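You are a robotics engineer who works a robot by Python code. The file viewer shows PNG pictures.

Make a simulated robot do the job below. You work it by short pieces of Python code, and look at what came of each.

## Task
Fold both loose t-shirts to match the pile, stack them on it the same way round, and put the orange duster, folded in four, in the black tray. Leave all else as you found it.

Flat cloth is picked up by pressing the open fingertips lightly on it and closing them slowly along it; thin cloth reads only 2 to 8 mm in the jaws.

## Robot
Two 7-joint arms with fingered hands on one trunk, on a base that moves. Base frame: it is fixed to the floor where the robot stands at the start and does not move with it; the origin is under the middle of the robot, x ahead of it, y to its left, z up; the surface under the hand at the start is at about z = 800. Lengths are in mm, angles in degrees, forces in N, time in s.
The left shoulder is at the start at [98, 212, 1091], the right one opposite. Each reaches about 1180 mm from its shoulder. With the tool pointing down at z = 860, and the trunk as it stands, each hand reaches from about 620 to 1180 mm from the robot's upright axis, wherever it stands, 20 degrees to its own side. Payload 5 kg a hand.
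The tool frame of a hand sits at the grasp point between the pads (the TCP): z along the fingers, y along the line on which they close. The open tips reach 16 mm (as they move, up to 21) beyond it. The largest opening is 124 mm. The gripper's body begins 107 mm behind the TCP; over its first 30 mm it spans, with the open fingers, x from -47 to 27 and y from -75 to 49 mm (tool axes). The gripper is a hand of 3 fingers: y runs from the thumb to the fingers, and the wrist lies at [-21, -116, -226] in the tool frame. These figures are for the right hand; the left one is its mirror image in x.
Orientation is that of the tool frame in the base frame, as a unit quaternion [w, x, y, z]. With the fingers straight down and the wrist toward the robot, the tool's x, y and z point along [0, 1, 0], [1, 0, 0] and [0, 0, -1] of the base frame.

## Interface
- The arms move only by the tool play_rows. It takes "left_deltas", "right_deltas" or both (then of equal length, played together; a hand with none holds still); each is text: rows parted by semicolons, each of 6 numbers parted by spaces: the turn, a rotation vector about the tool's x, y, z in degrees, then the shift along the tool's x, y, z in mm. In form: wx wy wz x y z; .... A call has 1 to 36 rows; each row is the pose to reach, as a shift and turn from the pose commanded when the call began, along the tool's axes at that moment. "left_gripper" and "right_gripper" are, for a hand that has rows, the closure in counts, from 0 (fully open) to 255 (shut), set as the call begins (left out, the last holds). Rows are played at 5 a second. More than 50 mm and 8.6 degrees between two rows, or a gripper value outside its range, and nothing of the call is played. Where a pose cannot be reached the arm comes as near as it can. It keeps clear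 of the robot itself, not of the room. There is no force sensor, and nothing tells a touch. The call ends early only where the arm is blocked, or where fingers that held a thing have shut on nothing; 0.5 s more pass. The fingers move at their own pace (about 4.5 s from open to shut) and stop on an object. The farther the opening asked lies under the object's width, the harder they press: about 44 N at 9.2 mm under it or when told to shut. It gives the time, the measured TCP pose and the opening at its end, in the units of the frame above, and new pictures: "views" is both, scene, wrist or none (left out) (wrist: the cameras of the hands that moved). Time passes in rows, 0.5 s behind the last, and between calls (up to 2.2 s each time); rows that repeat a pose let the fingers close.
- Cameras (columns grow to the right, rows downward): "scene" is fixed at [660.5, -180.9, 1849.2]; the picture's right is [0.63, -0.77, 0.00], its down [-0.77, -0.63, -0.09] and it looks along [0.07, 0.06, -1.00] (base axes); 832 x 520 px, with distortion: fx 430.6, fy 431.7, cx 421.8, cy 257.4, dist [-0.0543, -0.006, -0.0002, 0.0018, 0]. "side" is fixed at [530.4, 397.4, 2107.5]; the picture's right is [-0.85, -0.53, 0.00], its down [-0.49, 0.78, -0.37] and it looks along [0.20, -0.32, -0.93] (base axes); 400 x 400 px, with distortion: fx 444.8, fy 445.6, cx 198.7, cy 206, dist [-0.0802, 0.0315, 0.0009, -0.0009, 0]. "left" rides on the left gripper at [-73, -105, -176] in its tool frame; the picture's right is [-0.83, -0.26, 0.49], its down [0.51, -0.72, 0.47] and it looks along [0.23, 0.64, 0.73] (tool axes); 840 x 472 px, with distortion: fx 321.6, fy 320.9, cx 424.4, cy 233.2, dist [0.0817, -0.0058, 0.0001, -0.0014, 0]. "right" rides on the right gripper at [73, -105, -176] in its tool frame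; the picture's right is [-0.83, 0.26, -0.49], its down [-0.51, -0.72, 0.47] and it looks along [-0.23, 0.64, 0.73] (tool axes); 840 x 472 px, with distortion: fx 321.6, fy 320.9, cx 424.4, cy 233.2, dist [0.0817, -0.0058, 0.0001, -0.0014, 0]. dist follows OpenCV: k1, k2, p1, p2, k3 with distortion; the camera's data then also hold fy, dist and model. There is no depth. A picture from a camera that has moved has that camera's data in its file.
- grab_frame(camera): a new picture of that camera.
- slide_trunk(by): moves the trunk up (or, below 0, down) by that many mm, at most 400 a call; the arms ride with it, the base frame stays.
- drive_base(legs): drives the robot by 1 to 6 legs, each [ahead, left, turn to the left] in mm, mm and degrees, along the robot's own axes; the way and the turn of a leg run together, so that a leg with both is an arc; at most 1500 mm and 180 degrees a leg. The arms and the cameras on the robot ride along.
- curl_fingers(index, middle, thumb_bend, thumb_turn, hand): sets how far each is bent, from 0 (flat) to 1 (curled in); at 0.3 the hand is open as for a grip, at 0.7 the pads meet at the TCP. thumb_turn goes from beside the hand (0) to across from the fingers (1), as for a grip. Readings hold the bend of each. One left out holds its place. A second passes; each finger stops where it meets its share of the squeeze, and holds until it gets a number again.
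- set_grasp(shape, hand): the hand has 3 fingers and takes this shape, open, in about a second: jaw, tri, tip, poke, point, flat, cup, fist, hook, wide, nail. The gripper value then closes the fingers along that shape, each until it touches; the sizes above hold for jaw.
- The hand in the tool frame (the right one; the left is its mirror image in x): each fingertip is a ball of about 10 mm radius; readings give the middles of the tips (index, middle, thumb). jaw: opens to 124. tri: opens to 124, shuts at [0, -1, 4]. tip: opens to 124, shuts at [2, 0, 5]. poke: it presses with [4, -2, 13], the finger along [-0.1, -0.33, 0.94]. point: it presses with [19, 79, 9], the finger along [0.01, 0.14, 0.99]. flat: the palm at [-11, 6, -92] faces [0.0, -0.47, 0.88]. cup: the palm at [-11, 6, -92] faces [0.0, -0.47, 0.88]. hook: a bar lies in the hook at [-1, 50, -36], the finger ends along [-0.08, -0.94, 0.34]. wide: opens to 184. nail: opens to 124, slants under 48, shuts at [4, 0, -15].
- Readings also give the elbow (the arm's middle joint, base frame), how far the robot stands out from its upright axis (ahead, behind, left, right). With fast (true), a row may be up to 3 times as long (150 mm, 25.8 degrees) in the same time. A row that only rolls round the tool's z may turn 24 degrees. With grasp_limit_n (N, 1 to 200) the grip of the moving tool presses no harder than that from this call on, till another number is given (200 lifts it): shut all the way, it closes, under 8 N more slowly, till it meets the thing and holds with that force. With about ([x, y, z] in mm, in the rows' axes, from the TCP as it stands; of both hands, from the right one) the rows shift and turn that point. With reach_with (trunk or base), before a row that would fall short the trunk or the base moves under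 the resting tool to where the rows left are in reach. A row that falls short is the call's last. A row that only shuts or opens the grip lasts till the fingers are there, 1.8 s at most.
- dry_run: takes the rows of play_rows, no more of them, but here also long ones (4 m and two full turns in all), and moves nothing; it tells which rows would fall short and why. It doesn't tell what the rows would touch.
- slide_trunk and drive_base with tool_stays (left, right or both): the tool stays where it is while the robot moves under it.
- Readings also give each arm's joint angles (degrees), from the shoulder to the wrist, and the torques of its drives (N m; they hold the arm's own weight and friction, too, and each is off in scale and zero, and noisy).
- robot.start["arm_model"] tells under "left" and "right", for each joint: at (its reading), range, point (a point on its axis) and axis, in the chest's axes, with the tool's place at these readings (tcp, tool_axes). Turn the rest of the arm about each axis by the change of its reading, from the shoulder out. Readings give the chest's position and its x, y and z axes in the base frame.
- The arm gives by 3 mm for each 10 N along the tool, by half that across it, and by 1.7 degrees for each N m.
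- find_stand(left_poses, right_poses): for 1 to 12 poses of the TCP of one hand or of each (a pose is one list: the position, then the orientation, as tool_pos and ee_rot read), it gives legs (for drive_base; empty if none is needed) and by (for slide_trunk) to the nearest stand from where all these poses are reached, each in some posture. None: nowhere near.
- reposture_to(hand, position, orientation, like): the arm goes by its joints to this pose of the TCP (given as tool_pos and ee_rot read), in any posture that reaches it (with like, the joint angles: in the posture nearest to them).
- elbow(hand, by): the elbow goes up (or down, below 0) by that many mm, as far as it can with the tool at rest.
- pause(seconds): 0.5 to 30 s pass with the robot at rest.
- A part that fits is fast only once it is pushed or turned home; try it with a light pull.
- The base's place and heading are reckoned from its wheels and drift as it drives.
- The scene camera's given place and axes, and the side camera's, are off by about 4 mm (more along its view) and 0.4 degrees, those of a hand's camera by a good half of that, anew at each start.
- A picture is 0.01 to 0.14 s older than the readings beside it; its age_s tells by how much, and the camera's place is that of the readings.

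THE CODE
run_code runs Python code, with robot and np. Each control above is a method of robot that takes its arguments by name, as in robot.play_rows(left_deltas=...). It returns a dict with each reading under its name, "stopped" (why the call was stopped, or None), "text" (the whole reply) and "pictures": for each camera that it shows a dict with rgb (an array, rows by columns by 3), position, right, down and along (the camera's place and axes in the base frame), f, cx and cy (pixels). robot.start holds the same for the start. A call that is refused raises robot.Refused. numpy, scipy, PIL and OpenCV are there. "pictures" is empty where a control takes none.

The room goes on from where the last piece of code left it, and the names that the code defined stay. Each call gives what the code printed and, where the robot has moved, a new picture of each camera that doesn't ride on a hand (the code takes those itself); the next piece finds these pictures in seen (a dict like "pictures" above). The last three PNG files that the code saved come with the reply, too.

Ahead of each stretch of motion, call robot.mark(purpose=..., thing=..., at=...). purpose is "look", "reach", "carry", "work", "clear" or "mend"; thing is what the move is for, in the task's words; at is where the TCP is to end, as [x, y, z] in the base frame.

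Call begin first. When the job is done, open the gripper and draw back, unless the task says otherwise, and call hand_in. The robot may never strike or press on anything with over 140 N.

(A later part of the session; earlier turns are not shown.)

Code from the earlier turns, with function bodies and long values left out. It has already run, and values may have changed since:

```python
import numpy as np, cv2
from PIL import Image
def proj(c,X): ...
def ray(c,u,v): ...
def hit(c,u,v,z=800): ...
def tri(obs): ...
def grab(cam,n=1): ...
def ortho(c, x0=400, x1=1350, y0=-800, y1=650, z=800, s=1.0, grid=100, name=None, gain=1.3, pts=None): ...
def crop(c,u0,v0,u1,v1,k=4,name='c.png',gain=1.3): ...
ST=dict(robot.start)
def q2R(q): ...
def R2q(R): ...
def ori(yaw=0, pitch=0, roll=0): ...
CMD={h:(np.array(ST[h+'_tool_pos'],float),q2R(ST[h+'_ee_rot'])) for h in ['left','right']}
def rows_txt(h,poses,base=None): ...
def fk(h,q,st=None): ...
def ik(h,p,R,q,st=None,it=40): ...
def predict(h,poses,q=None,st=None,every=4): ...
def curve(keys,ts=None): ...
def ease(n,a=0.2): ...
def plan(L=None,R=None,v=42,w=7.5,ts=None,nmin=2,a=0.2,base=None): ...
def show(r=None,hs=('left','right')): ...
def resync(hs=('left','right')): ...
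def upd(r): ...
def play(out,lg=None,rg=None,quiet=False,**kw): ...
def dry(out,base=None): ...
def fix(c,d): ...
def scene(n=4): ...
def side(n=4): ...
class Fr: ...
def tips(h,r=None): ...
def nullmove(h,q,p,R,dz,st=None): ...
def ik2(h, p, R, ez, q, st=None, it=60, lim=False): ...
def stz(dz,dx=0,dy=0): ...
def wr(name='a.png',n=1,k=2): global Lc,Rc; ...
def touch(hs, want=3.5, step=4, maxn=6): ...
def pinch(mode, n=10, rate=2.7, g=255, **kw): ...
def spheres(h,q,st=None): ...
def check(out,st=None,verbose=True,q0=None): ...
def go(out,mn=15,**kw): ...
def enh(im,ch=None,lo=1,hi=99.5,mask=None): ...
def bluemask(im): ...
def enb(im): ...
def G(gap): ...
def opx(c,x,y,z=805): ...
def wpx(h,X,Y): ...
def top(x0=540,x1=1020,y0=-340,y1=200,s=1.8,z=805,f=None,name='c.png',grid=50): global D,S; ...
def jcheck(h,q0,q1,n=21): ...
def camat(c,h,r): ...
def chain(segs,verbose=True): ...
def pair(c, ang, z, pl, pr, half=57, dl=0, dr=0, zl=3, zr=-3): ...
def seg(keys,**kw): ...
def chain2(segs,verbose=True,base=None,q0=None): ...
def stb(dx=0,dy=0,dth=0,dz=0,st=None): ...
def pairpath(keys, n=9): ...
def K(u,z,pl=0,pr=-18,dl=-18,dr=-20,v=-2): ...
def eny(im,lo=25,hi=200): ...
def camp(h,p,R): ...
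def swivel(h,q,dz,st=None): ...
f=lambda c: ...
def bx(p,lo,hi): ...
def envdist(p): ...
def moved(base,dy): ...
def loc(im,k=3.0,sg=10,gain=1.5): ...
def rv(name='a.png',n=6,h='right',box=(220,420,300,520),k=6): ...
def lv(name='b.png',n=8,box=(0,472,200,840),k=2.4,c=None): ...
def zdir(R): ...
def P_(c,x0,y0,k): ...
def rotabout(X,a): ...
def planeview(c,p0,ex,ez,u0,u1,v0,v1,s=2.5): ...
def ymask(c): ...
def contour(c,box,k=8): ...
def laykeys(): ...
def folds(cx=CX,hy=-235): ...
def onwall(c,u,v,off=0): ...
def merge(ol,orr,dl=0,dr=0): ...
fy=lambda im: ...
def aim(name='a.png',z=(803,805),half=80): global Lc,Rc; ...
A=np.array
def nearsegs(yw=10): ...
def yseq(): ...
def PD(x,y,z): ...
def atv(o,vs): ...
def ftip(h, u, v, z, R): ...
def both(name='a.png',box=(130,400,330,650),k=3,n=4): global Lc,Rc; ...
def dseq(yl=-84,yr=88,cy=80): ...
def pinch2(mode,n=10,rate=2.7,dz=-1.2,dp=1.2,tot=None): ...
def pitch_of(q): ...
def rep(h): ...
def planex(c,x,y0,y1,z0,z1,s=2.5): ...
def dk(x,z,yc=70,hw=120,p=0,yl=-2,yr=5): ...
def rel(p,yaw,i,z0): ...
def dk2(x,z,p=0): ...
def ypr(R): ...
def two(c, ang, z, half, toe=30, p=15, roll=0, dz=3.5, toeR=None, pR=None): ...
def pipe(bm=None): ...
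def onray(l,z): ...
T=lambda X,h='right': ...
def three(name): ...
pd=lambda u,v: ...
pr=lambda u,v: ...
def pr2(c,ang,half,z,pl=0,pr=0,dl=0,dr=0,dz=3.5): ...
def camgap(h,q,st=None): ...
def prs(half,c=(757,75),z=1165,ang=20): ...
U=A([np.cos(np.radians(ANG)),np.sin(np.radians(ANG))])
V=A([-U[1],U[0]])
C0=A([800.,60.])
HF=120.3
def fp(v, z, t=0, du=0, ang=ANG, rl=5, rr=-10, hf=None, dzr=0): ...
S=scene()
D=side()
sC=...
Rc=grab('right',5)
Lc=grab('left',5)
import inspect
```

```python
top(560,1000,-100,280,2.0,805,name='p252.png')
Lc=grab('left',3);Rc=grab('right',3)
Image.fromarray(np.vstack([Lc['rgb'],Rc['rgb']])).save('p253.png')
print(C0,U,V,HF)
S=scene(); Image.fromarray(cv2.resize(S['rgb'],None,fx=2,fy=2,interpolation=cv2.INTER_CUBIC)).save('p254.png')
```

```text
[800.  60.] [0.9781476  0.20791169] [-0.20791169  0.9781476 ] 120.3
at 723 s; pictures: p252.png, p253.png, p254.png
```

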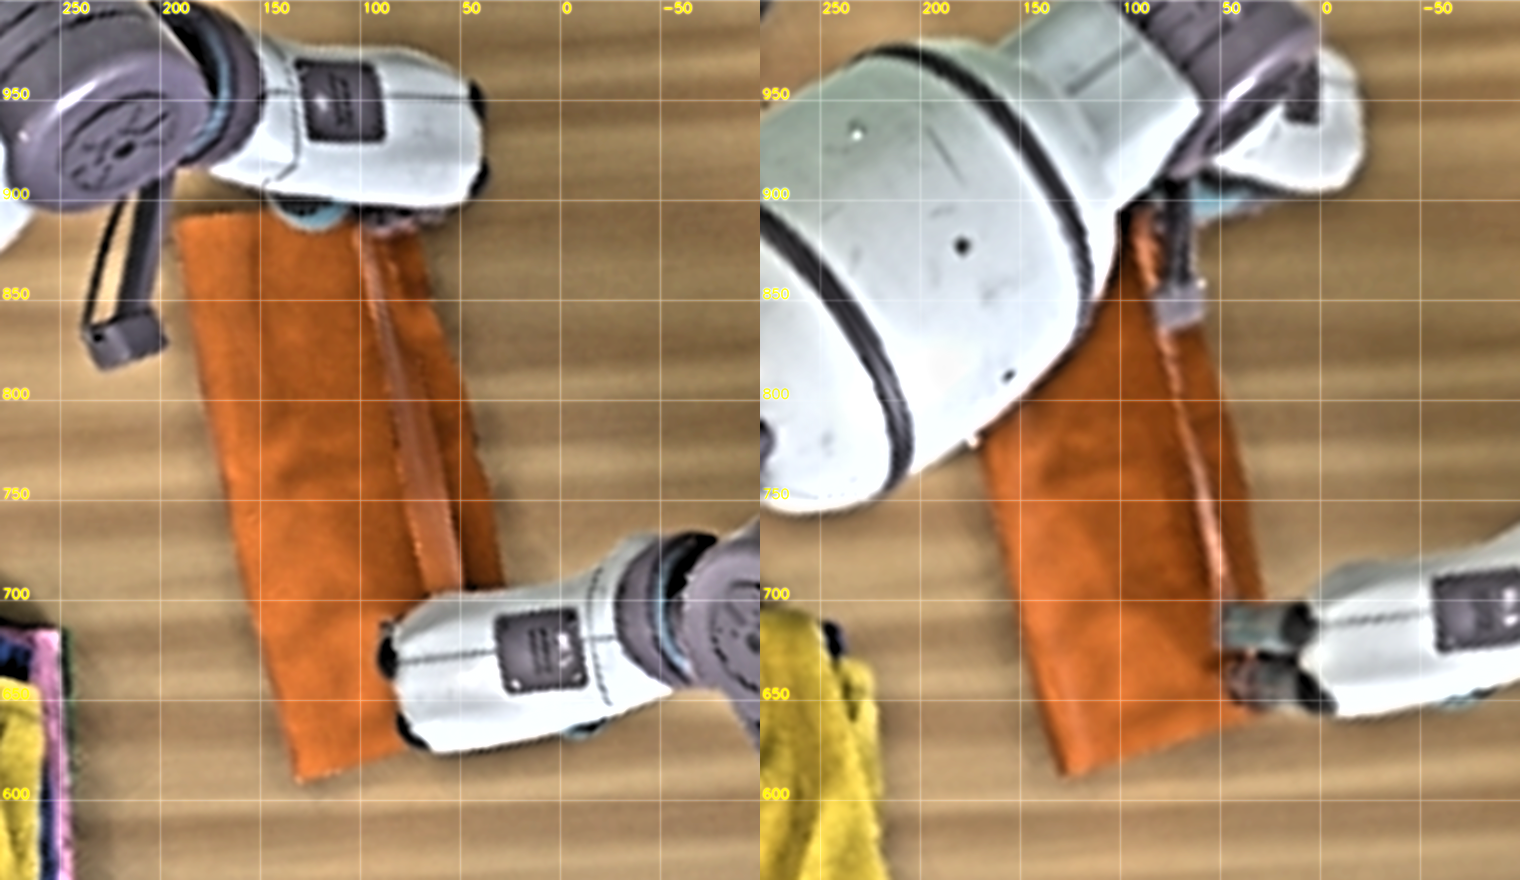

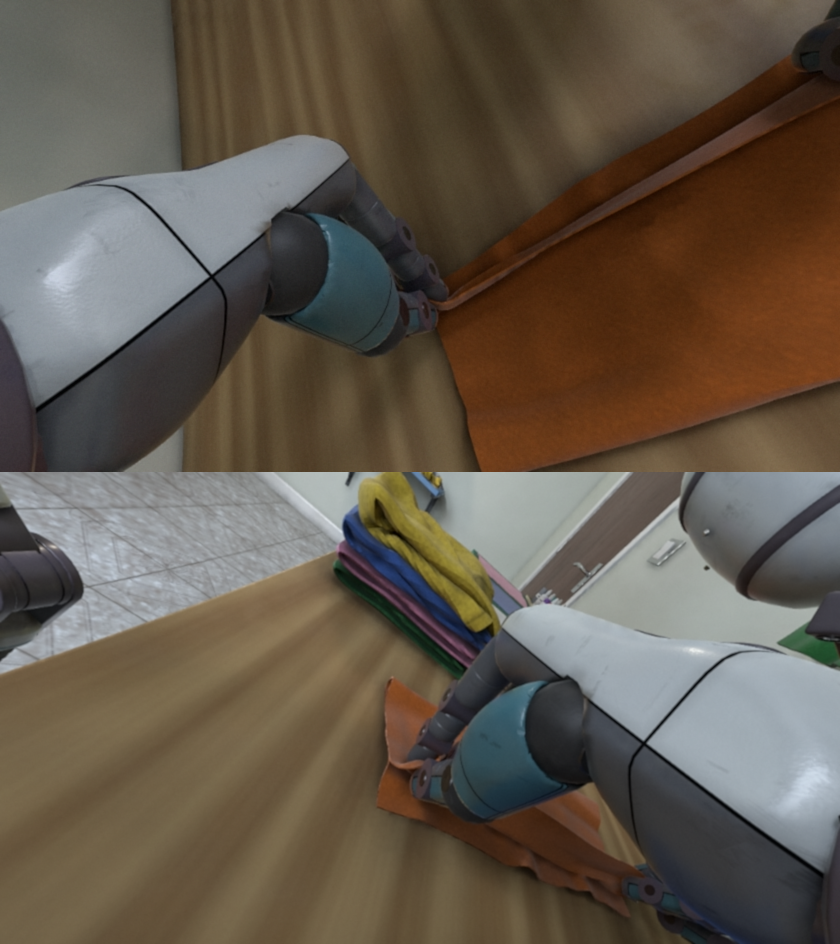

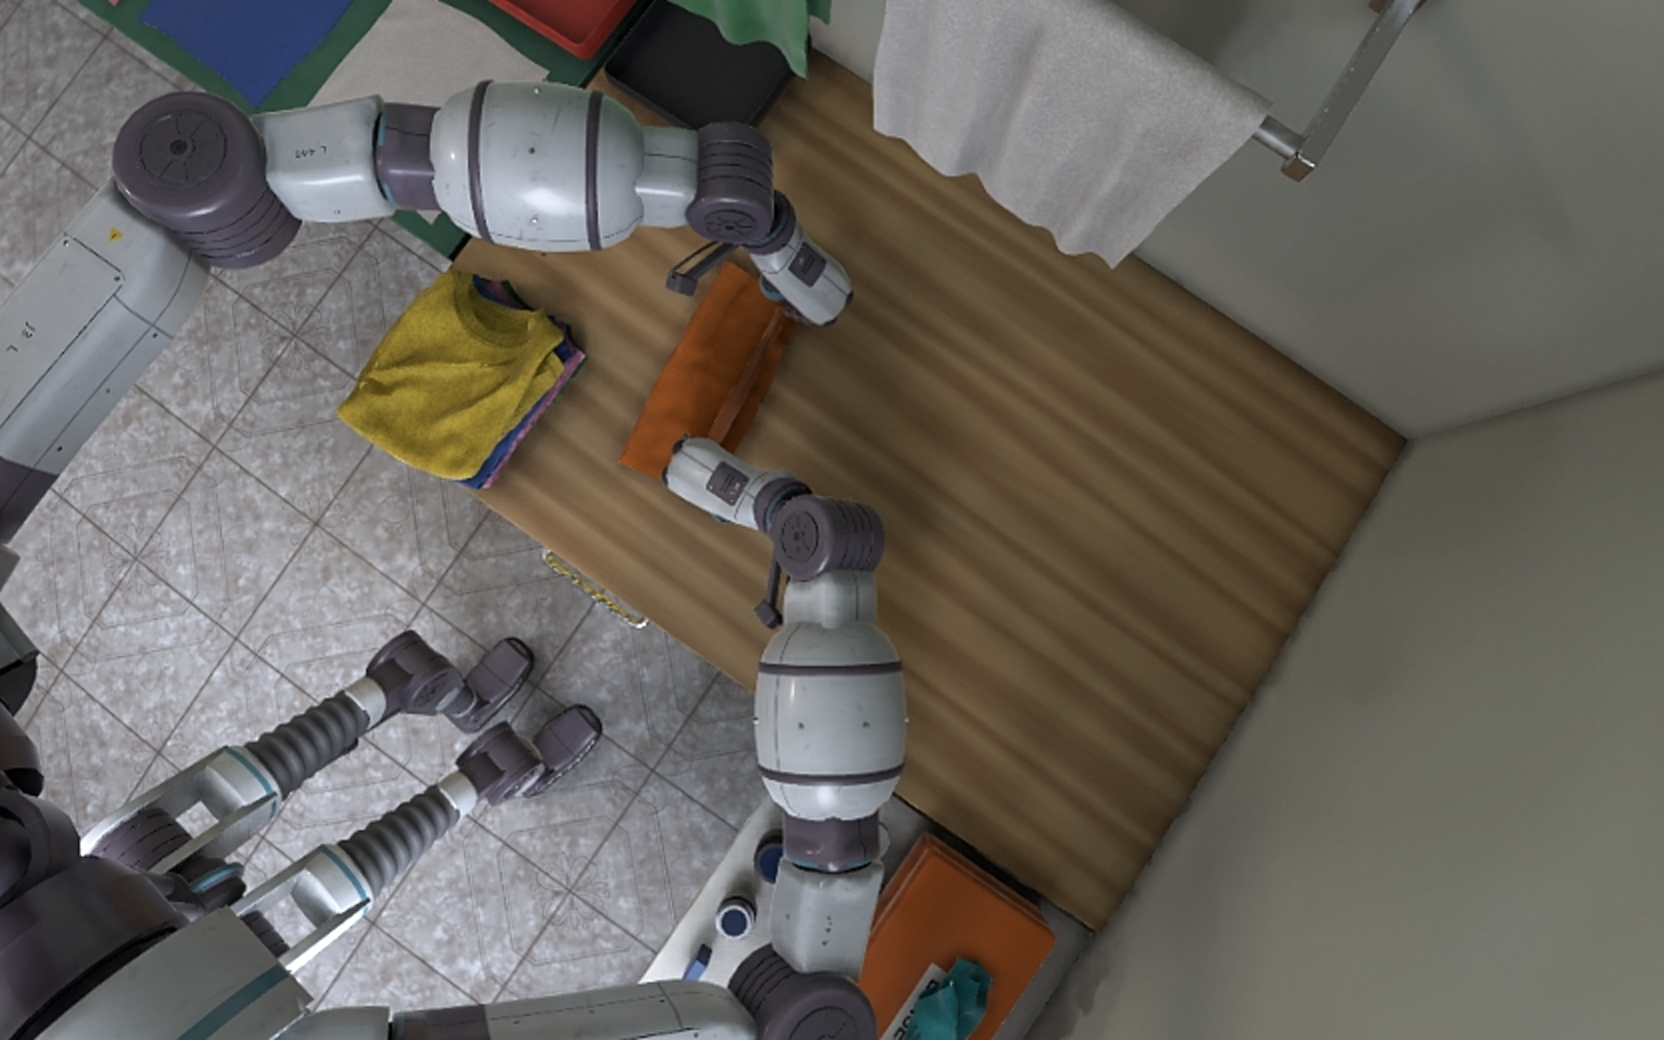

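```python
k1=fp(-12,825,14,du=-19,ang=13,rr=-4); k2=fp(-34,826,10,du=-19,ang=13,rr=-4); k3=fp(-44,880,0,du=-19,ang=13,rr=-4)
outs=chain2([seg([k1,k2],v=6,nmin=7),seg([k3],v=20)])
print(chain2.ms,[len(o['left']) for o in outs]); print(k2[0][0],k2[1][0])
```

```text
clear: [('left wrist-towelG', (57, 0)), ('right elbow-teal', (61, 0)), ('right elbow-toolbox', (63, 0)), ('left wrist-towelW', (74, 7)), ('right fore-shelf', (82, 0))]
  end left [107.  15. -94.  61.  94. -54. -33.] elb [ 587.  434. 1156.]
  end right [ 78.  50. -64.  99. 107. -64. -70.] elb [ 336. -409. 1047.]
clear: [('left wrist-towelG', (58, 0)), ('right elbow-teal', (71, 0)), ('left wrist-towelW', (77, 0)), ('left palm-towelW', (80, 3)), ('left palm-towelG', (80, 3))]
  end left [107.  20. -89.  67.  97. -49. -34.] elb [ 581.  473. 1161.]
  end right [ 86.  50. -66. 103. 100. -70. -59.] elb [ 357. -413. 1086.]
[57, 58] [8, 4]
[905.70091187  49.85427129 829.5       ] [671.26747428  -4.26895239 822.5       ]
at 723 s; pictures: none, as the robot has not moved
```

```python
print(CMD['left'][0],CMD['right'][0],ST['clock'])
robot.mark(purpose='clear',thing='orange duster',at=[float(v) for v in k3[1][0]])
o={h:outs[0][h]+outs[1][h] for h in ('left','right')}
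go(o,lg=G(32),rg=G(32),grasp_limit_n=45)
top(560,1000,-100,280,2.0,805,name='p255.png')
Lc=grab('left',3);Rc=grab('right',3)
Image.fromarray(np.vstack([Lc['rgb'],Rc['rgb']])).save('p256.png')
```

```text
[897.80026762  87.02388011 830.5       ] [663.36683003  32.90065644 823.5       ] 723.0
clear: [('left wrist-towelG', (57, 0)), ('right elbow-teal', (61, 0)), ('right elbow-toolbox', (63, 0)), ('left wrist-towelW', (74, 7)), ('left palm-towelW', (80, 11))]
  end left [107.  20. -89.  67.  97. -49. -34.] elb [ 581.  473. 1161.]
  end right [ 86.  50. -66. 103. 100. -70. -59.] elb [ 357. -413. 1086.]
t 725.8 rows 12
left pos [907.4  40.5 884.8] err [-0.4  0.4  1.3] rerr [-0.3 -0.1  0.1] gap 31.8 elb [ 580.  474. 1159.]
   tips [[-8.7, 24.9, 5.6], [15.1, 25.0, 4.9], [0.2, -26.9, 4.0]] z [878.6 881.4 880.7] q [106.  20. -88.  67.  97. -50. -34.] tq [47.21, 3.74, 17.18, 4.9, 0.52, 0.82, 0.11]
right pos [674.3 -15.  876.4] err [ 1.  -0.9 -0.1] rerr [-0.2 -0.1 -0. ] gap 32.5 elb [ 356. -413. 1085.]
   tips [[8.9, 24.5, 4.2], [-16.1, 26.5, 4.8], [0.2, -27.6, 4.2]] z [871.6 872.9 872.1] q [ 86.  50. -66. 103. 100. -70. -60.] tq [36.17, 7.57, 14.64, 2.95, 1.23, 0.45, -0.04]
at 726 s; pictures: scene, side, p255.png, p256.png
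```

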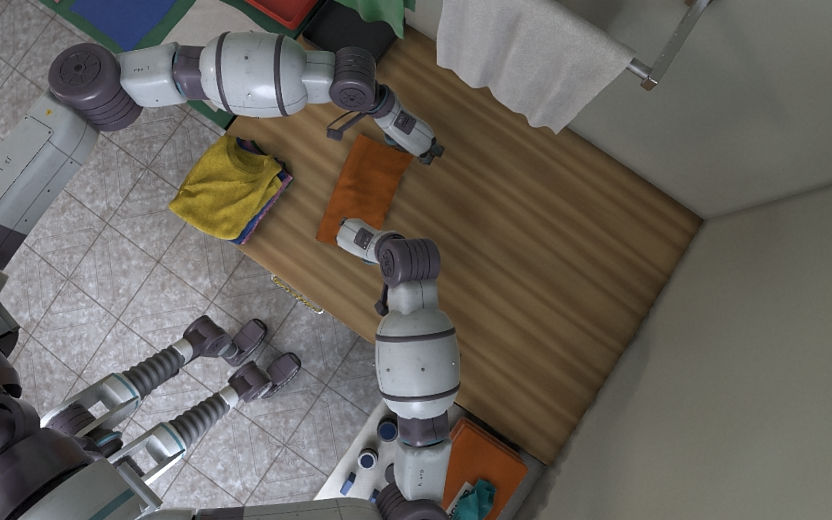

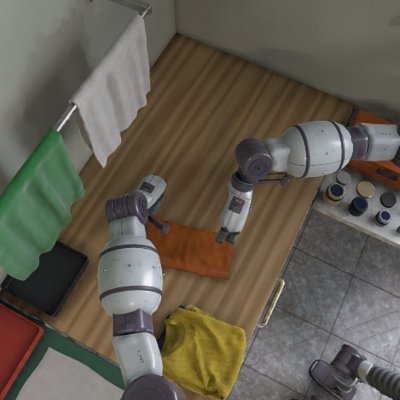

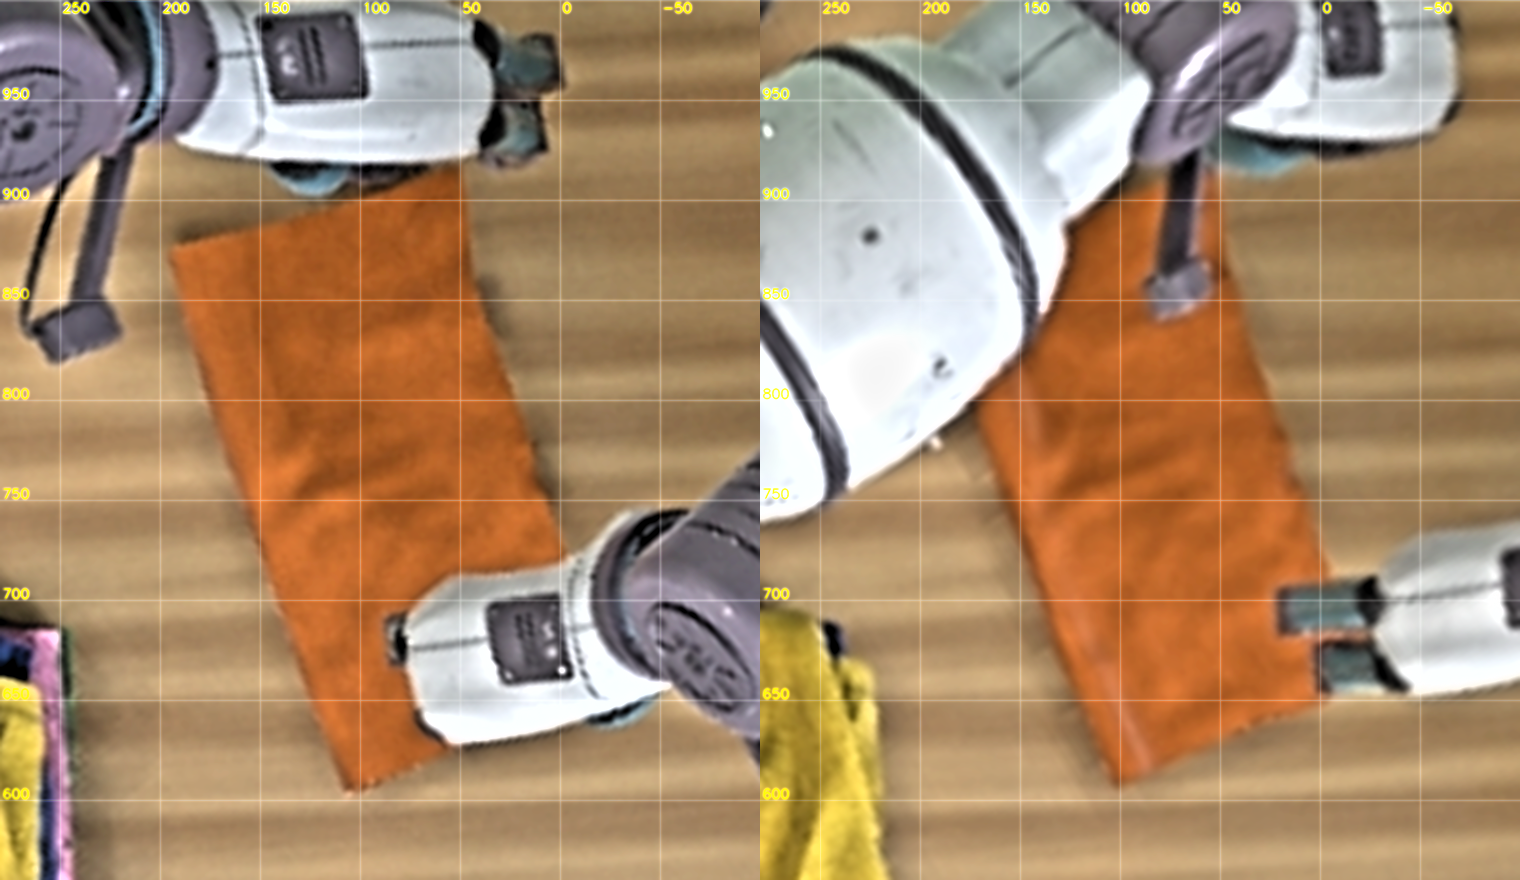

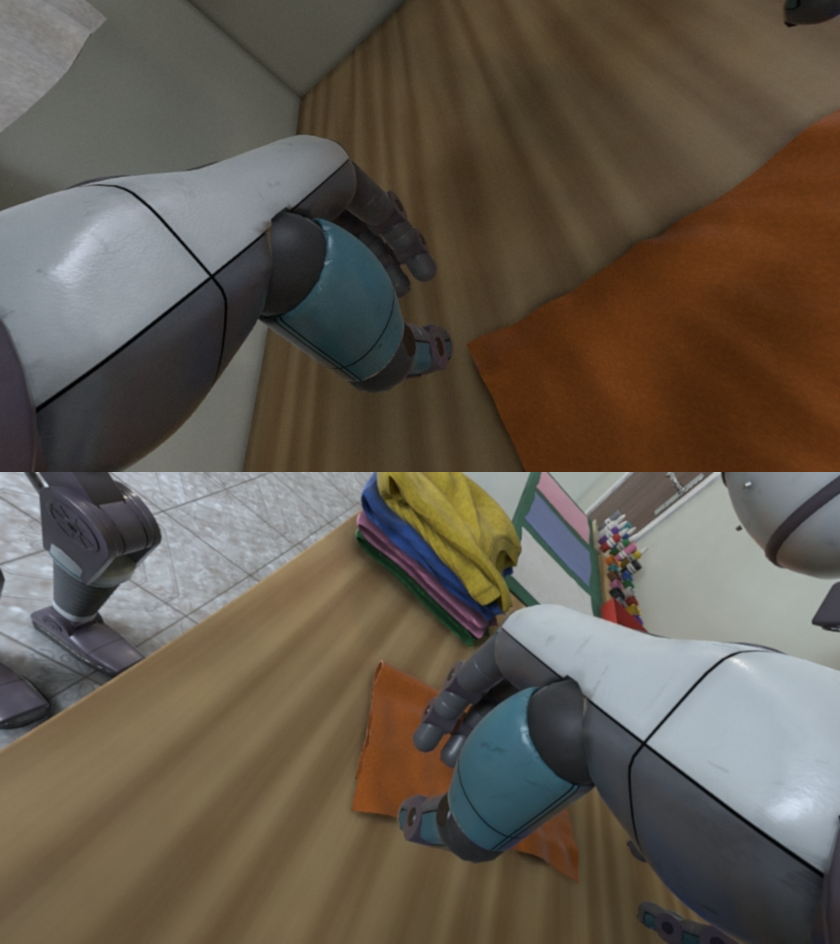

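```python
def onz(c,uv,z):
    d=ray(c,uv) if len(inspect.signature(ray).parameters)==2 else ray(c,*uv)
    d=d[1] if isinstance(d,tuple) else d
    p=A(c['position'],float); return p+d*(z-p[2])/d[2]
for nm,c,uv in [('ncrease',Rc,(380,189)),('nraw',Rc,(354,339)),('fraw',Rc,(577,408)),('fraw',Lc,(470,344)),('rawmid',Lc,(690,225)),('rawmid2',Lc,(835,112))]:
    try: print(nm,onz(c,uv,804).round(1))
    except Exception as e: print(e)
Image.fromarray(np.hstack([enb(ortho(c,560,1000,-100,280,z=804,s=1.6,grid=50)) for c in (S,Rc,Lc)])).save('p257.png')
```

```text
ncrease [604.9 107.  804. ]
nraw [663.3 -34.1 804. ]
fraw [911.1  48.6 804. ]
fraw [915.6  51.5 804. ]
rawmid [747.7  10.2 804. ]
rawmid2 [663.9 -30.8 804. ]
at 726 s; pictures: p257.png
```

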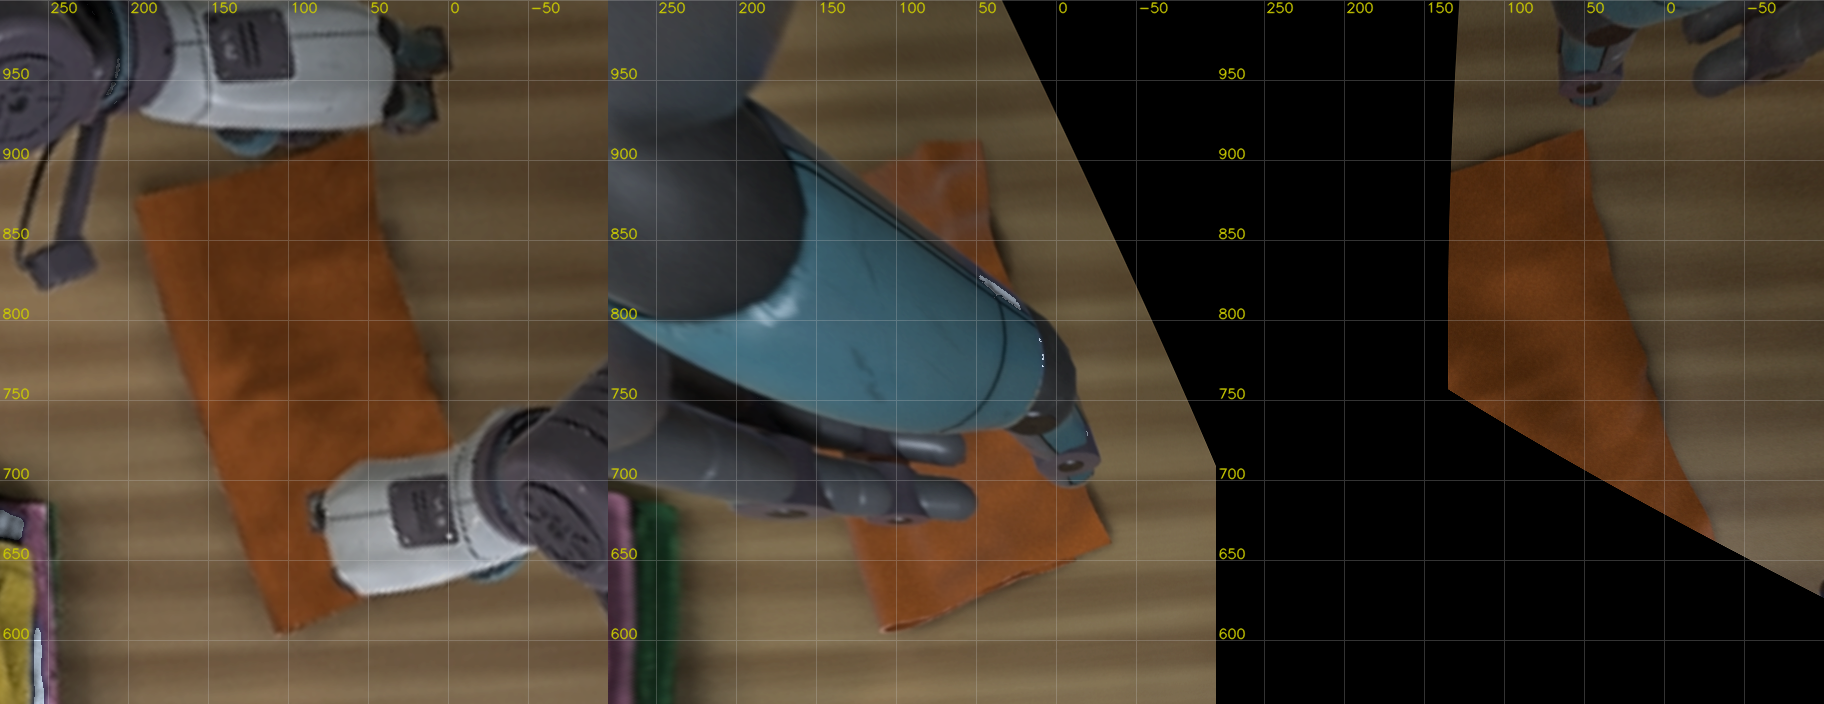

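```python
Rc=grab('right',8); Lc=grab('left',8)
a=loc(cv2.resize(Rc['rgb'][175:355,330:460],None,fx=5,fy=5,interpolation=cv2.INTER_CUBIC),1,20,1.6)
b=loc(cv2.resize(Lc['rgb'][292:472,440:640],None,fx=5,fy=5,interpolation=cv2.INTER_CUBIC),1,20,1.6)
Image.fromarray(np.hstack([a,b])).save('p258.png')
Image.fromarray(loc(cv2.resize(Lc['rgb'][90:472,440:840],None,fx=2.5,fy=2.5,interpolation=cv2.INTER_CUBIC),1,30,2.0)).save('p259.png')
```

```text
at 726 s; pictures: p258.png, p259.png
```

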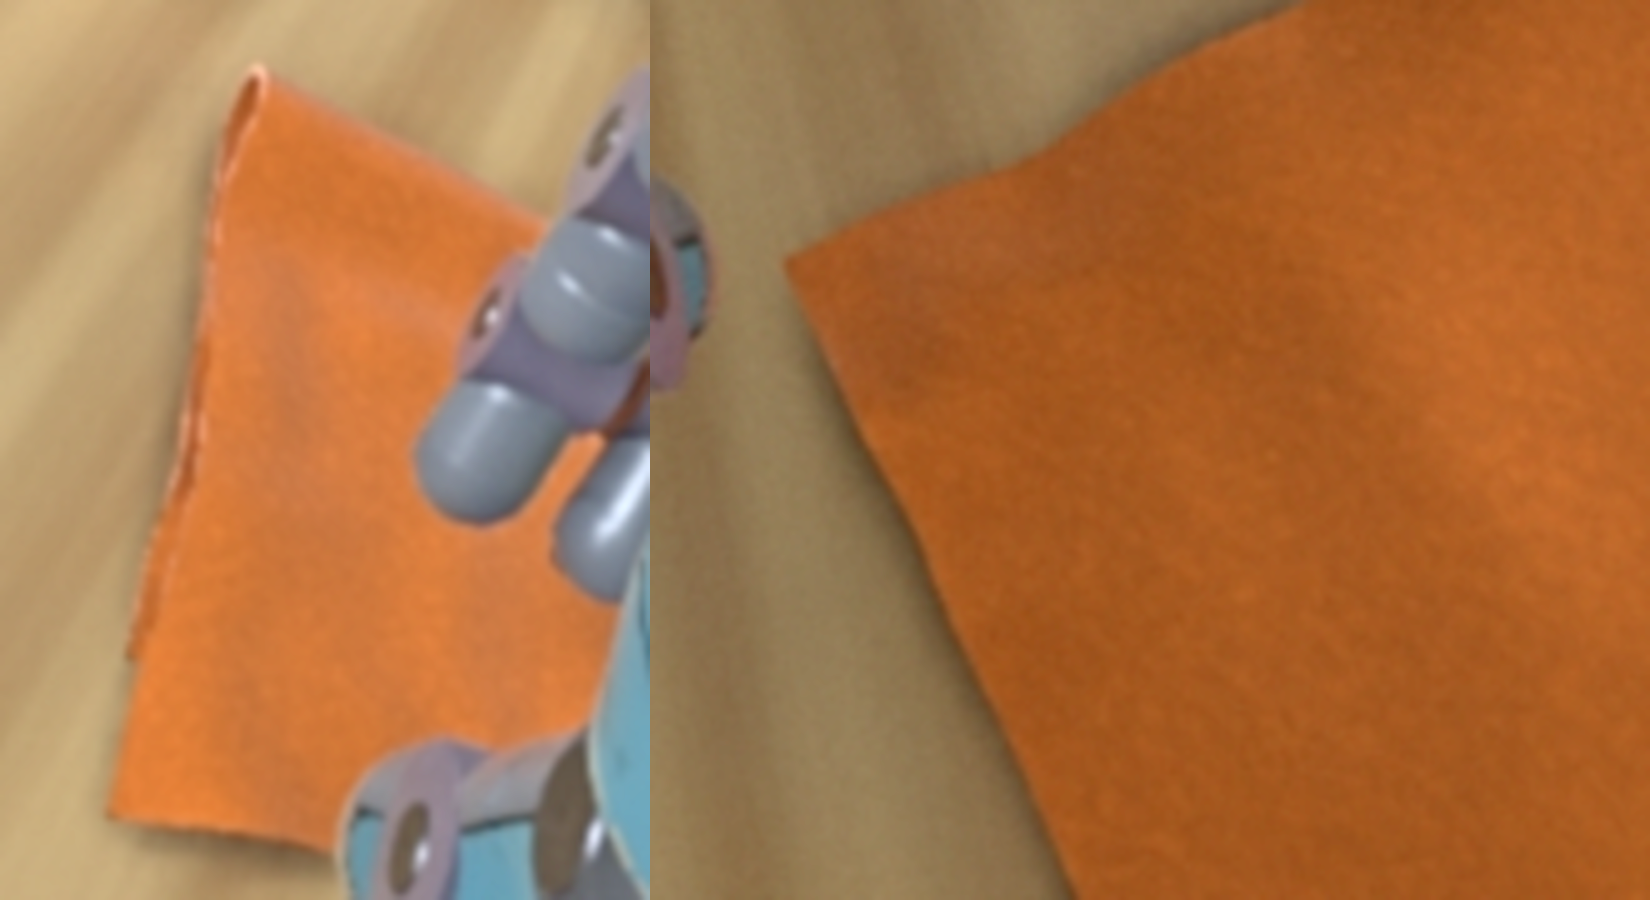

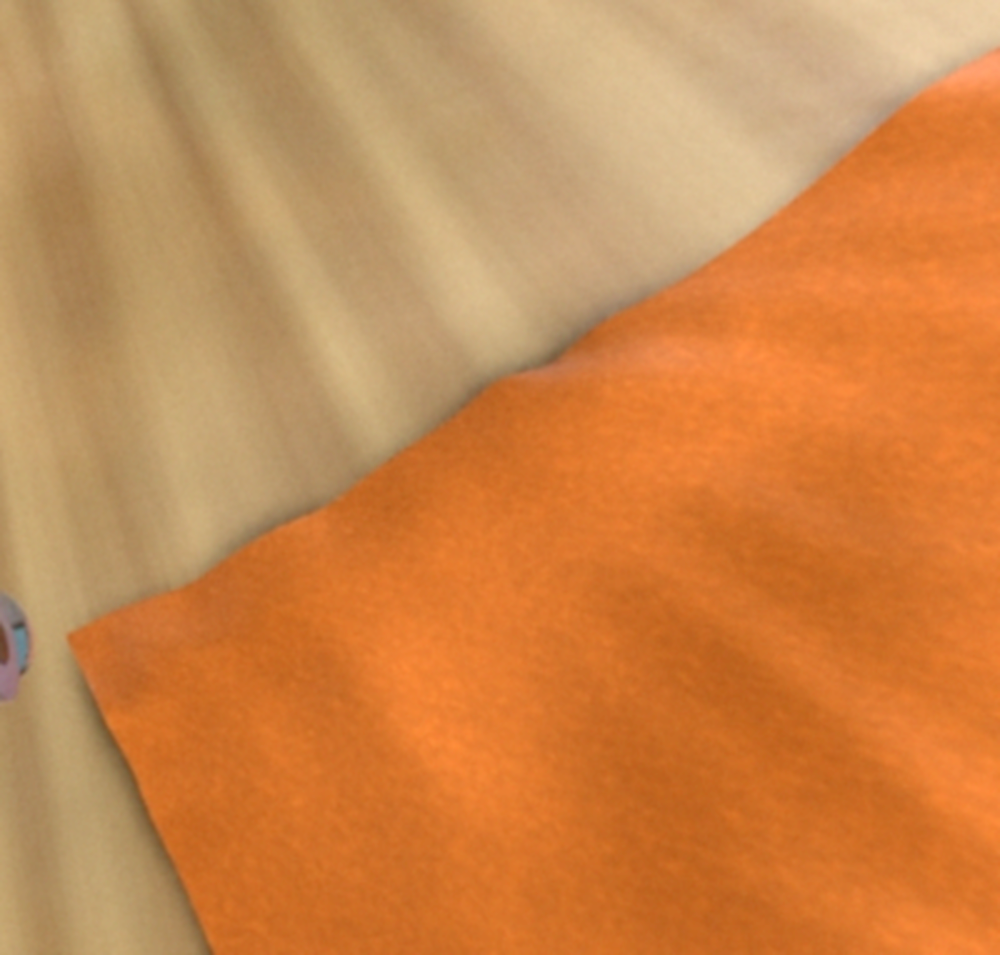

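```python
print(onz(Rc,(355.6,306.6),802).round(1))
top(930,1230,220,540,2.4,830,name='p260.png')
U2=A([np.cos(np.radians(18.5)),np.sin(np.radians(18.5))]); W2=A([U2[1],-U2[0]])
c2=A([741.5,151])+W2*64; print(c2)
for half,toe,roll in [(44,12,12),(42,15,12),(42,10,15),(42,5,17)]:
    hov=two(c2,108.5,870,half+14,toe,-3,roll); dn=two(c2,108.5,815,half,toe,-3,roll)
    print(half,toe,roll)
    outs=chain2([seg([hov],v=40),seg([dn],v=14)])
    print(chain2.ms,[len(o['left']) for o in outs])
```

```text
[650.9 -11.4 802. ]
[761.80749801  90.30728607]
44 12 12
clear: [('Lcam-Rcam', (38, 14)), ('Lpalm-Rpalm', (52, 8)), ('left palm-pile', (62, 14)), ('Lcam-Rpalm', (66, 6)), ('left wrist-towelG', (67, 0))]
  end left [102.  40. -91. 114.  41. -74.  96.] elb [ 515.  626. 1140.]
  end right [ 88.  44. -69.  99.  70. -58.  20.] elb [ 397. -374. 1075.]
clear: [('Lcam-Rcam', (10, 4)), ('left palm-pile', (36, 4)), ('Lpalm-Rpalm', (60, 4)), ('right palm-table', (75, 4)), ('Lcam-Rwrist', (77, 4))]
  end left [ 98.  37. -93. 110.  36. -71.  98.] elb [ 517.  608. 1112.]
  end right [ 85.  42. -70.  97.  66. -54.  21.] elb [ 395. -363. 1050.]
[38, 10] [15, 5]
42 15 12
clear: [('Lcam-Rcam', (44, 13)), ('Lpalm-Rpalm', (50, 8)), ('left palm-pile', (63, 13)), ('left wrist-towelG', (67, 0)), ('Lcam-Rpalm', (67, 6))]
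  end left [102.  40. -91. 114.  41. -72.  93.] elb [ 514.  628. 1143.]
  end right [ 88.  43. -69.  98.  72. -58.  16.] elb [ 400. -372. 1076.]
clear: [('Lcam-Rcam', (16, 4)), ('left palm-pile', (38, 4)), ('Lpalm-Rpalm', (56, 4)), ('right palm-table', (75, 4)), ('Lpalm-Rcam', (81, 4))]
  end left [ 99.  37. -93. 110.  37. -69.  95.] elb [ 516.  610. 1114.]
  end right [ 85.  42. -71.  96.  69. -54.  16.] elb [ 398. -361. 1051.]
[44, 16] [14, 5]
42 10 15
clear: [('Lcam-Rcam', (46, 14)), ('Lpalm-Rpalm', (56, 8)), ('left palm-pile', (58, 14)), ('left wrist-towelG', (67, 0)), ('Lcam-Rpalm', (69, 6))]
  end left [100.  40. -89. 115.  39. -73.  99.] elb [ 509.  631. 1130.]
  end right [ 88.  44. -69.  98.  72. -56.  22.] elb [ 394. -376. 1073.]
clear: [('Lcam-Rcam', (18, 4)), ('left palm-pile', (32, 4)), ('Lpalm-Rpalm', (67, 4)), ('right palm-table', (73, 4)), ('left palm-table', (80, 4))]
  end left [ 97.  38. -91. 111.  34. -70. 100.] elb [ 511.  613. 1102.]
  end right [ 84.  42. -70.  96.  68. -53.  22.] elb [ 392. -365. 1049.]
[46, 18] [15, 5]
42 5 17
clear: [('Lcam-Rcam', (42, 15)), ('left palm-pile', (54, 15)), ('Lpalm-Rpalm', (61, 8)), ('left wrist-towelG', (66, 0)), ('Lcam-Rpalm', (70, 6))]
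  end left [ 98.  40. -88. 115.  37. -76. 104.] elb [ 506.  630. 1119.]
  end right [ 87.  44. -68.  99.  69. -56.  29.] elb [ 389. -380. 1071.]
clear: [('Lcam-Rcam', (14, 4)), ('left palm-pile', (27, 4)), ('right palm-table', (72, 4)), ('Lpalm-Rpalm', (75, 4)), ('left fore-pile', (78, 4))]
  end left [ 95.  38. -90. 111.  32. -73. 106.] elb [ 507.  612. 1091.]
  end right [ 83.  43. -70.  98.  65. -52.  29.] elb [ 386. -368. 1046.]
[42, 14] [16, 5]
at 726 s; pictures: p260.png
```

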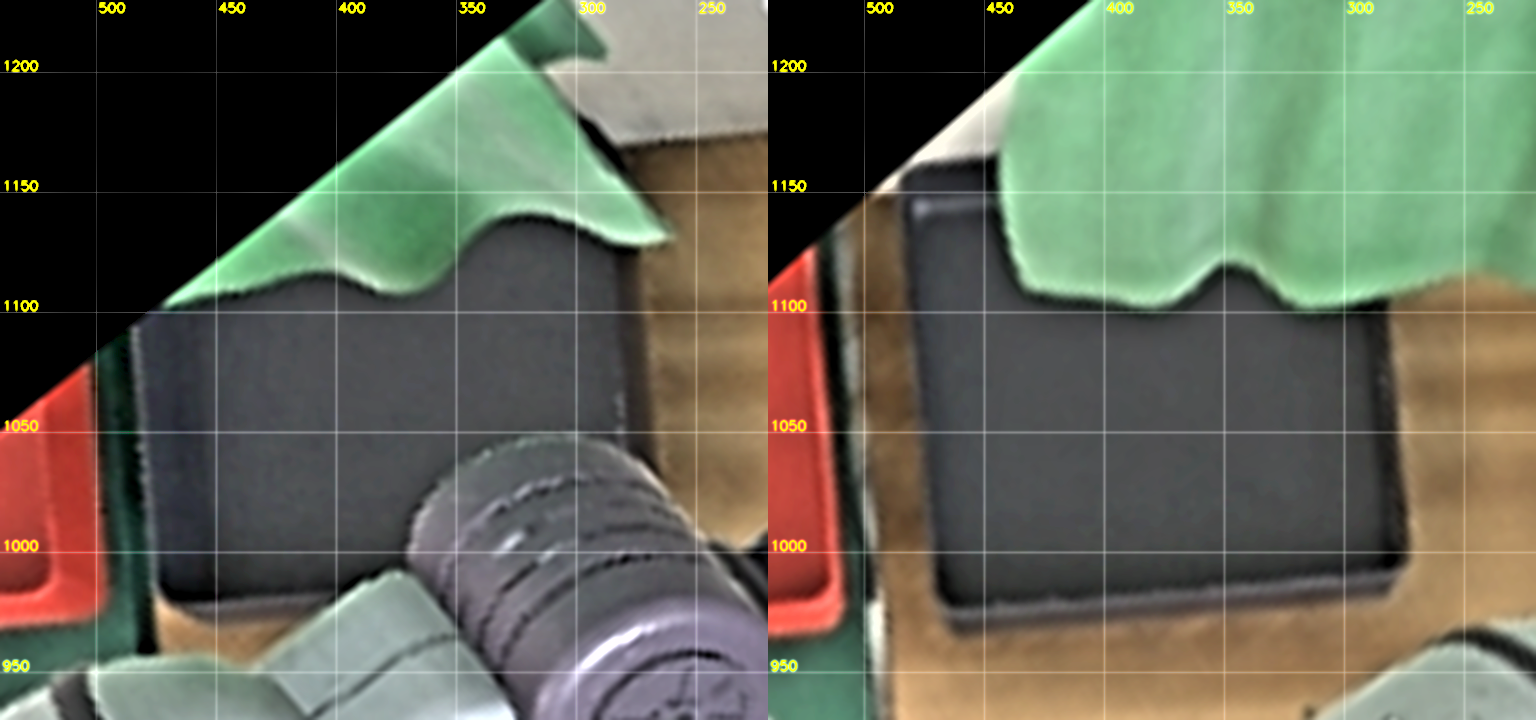

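```python
HH,TOE,RO=42,14,13
hov=two(c2,108.5,862,HH+8,TOE,-2,RO); dn=two(c2,108.5,822,HH,TOE,-2,RO)
UT=A([np.cos(np.radians(5)),np.sin(np.radians(5))]); VT=A([-UT[1],UT[0]]); CT=A([1079,381.])
def tp(u,z,p,v=8,half=HH+1): return two(CT+UT*u+VT*v,95,z,half,TOE,p,RO)
up=two(c2+U2*10,108.5,965,HH+1,TOE,4,RO)
for bm in [(40,150,0,0),(60,170,4,0),(60,200,4,0),(40,200,10,0)]:
    print('base',bm)
    outs=chain2([seg([hov,dn],v=40),seg([up],v=25),bm,seg([tp(-190,960,10)],v=30),seg([tp(-110,925,16),tp(-30,885,20),tp(20,850,22),tp(42,830,22)],v=15)],verbose=(bm==(60,170,4,0)))
    print(chain2.ms)
o=plan(**seg([hov,dn],v=40))
r=robot.dry_run(left_deltas=rows_txt('left',o['left']),right_deltas=rows_txt('right',o['right'])); print(r['text'])
```

```text
base (40, 150, 0, 0)
[21, 22, 32, 32, 8]
base (60, 170, 4, 0)
clear: [('Lcam-Rcam', (21, 23)), ('left palm-pile', (38, 23)), ('Lpalm-Rpalm', (61, 23)), ('left wrist-towelG', (68, 0)), ('right palm-table', (82, 23))]
  end left [ 98.  38. -92. 111.  35. -70.  96.] elb [ 513.  614. 1110.]
  end right [ 85.  42. -70.  97.  69. -53.  18.] elb [ 394. -365. 1052.]
clear: [('Lcam-Rcam', (22, 0)), ('left palm-pile', (44, 0)), ('Lpalm-Rpalm', (61, 0)), ('Lpalm-Rcam', (86, 0)), ('Lcam-Rwrist', (89, 0))]
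  end left [107.  40. -87. 118.  41. -77.  95.] elb [ 522.  627. 1176.]
  end right [ 92.  45. -65. 103.  73. -57.  21.] elb [ 400. -384. 1102.]
clear: [('Lcam-Rcam', (32, 0)), ('Lpalm-Rpalm', (69, 0)), ('Lpalm-Rcam', (96, 0)), ('Lcam-Rpalm', (98, 0)), ('Lcam-Rwrist', (99, 0))]
  end left [107.  15. -88. 111.  38. -88. 104.] elb [ 629.  638. 1162.]
  end right [ 84.  70. -60. 109.  90. -51.   4.] elb [ 337. -311. 1153.]
clear: [('Lcam-Rcam', (32, 0)), ('Lpalm-Rpalm', (69, 1)), ('right palm-towelG', (83, 12)), ('Lpalm-Rcam', (96, 0)), ('Lcam-Rpalm', (98, 0))]
  end left [108.  48. -89. 109.  45. -51.  71.] elb [ 508.  881. 1188.]
  end right [ 89.  38. -65. 104.  48. -58.  48.] elb [ 521. -144. 1072.]
clear: [('right palm-towelG', (8, 10)), ('right wrist-towelG', (17, 18)), ('left palm-towelG', (18, 11)), ('left palm-ltable', (35, 21)), ('Lcam-Rcam', (41, 0))]
  end left [100.  29. -92.  64.  39. -20.  62.] elb [ 579.  756. 1116.]
  end right [ 91.  18. -70.  54.  59. -24.  19.] elb [ 586.    9. 1047.]
[21, 22, 32, 32, 8]
base (60, 200, 4, 0)
[21, 22, 32, 32, 8]
base (40, 200, 10, 0)
[21, 22, 32, 32, 8]
every row is in reach
left fingertips at the last pose, as now bent (base frame): [[774.0, 122.0, 823.0], [772.0, 146.0, 817.0], [721.0, 127.0, 823.0]]
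right fingertips at the last pose, as now bent (base frame): [[791.0, 72.0, 815.0], [805.0, 52.0, 809.0], [752.0, 36.0, 815.0]]
at 726 s; pictures: scene, side
```

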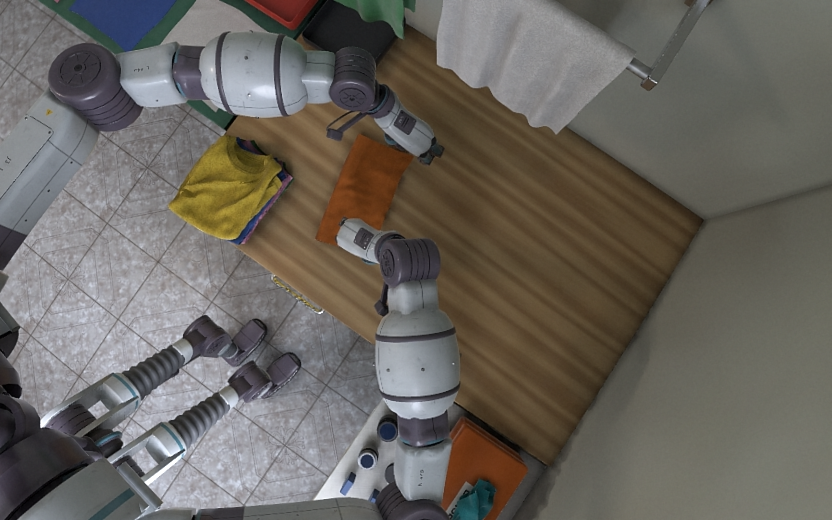

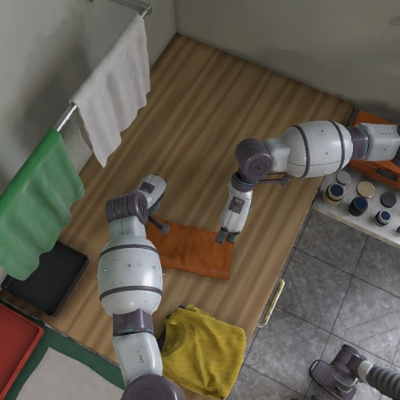

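```python
PI=4
hov=two(c2,108.5,868,HH+8,TOE,PI,RO); dn=two(c2,108.5,828,HH,TOE,PI,RO)
robot.mark(purpose='reach',thing='orange duster',at=[float(v) for v in dn[1][0]-[0,0,12]])
go(plan(**seg([hov,dn],v=40)),lg=G(50),rg=G(50))
print(tips('left'),tips('right'))
top(560,1000,-100,280,2.0,805,name='p261.png')
Lc=grab('left',3);Rc=grab('right',3)
Image.fromarray(np.vstack([Lc['rgb'],Rc['rgb']])).save('p262.png')
```

```text
clear: [('Lcam-Rcam', (30, 23)), ('left palm-pile', (37, 23)), ('Lpalm-Rpalm', (67, 23)), ('left wrist-towelG', (68, 0)), ('left fore-pile', (79, 23))]
  end left [ 94.  38. -89. 113.  26. -72.  97.] elb [ 502.  618. 1087.]
  end right [ 82.  44. -68.  99.  67. -47.  17.] elb [ 375. -377. 1045.]
t 731.2 rows 24
left pos [748.2 130.  833. ] err [-0.3 -0.1  1.5] rerr [-0.  -0.2  0.4] gap 46.9 elb [ 503.  619. 1090.]
   tips [[-9.5, 34.5, 4.2], [15.3, 33.8, 5.5], [-0.2, -35.2, 3.3]] z [833.5 826.6 827.3] q [ 94.  38. -89. 114.  27. -72.  97.] tq [34.35, 6.25, 17.37, 7.87, -1.68, 0.41, 0.2]
right pos [775.3  49.9 823.9] err [ 0.2 -0.6 -0.6] rerr [ 0.1  0.2 -0.1] gap 47.9 elb [ 376. -378. 1048.]
   tips [[8.9, 34.3, 4.1], [-16.5, 34.1, 4.5], [-0.2, -34.9, 3.7]] z [824.3 818.1 817.9] q [ 83.  44. -69.  99.  68. -47.  17.] tq [37.65, 6.03, 14.54, 4.75, 0.44, 1.32, 0.08]
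[[783.39712291 122.31823757 833.54135486]
 [781.468184   146.09369788 826.59681158]
 [713.47573403 126.53395759 827.32709044]] [[799.04852685  76.51495142 824.30228478]
 [812.53177608  55.88724087 818.13304271]
 [745.84585193  31.79907233 817.85437524]]
at 731 s; pictures: scene, side, p261.png, p262.png
```

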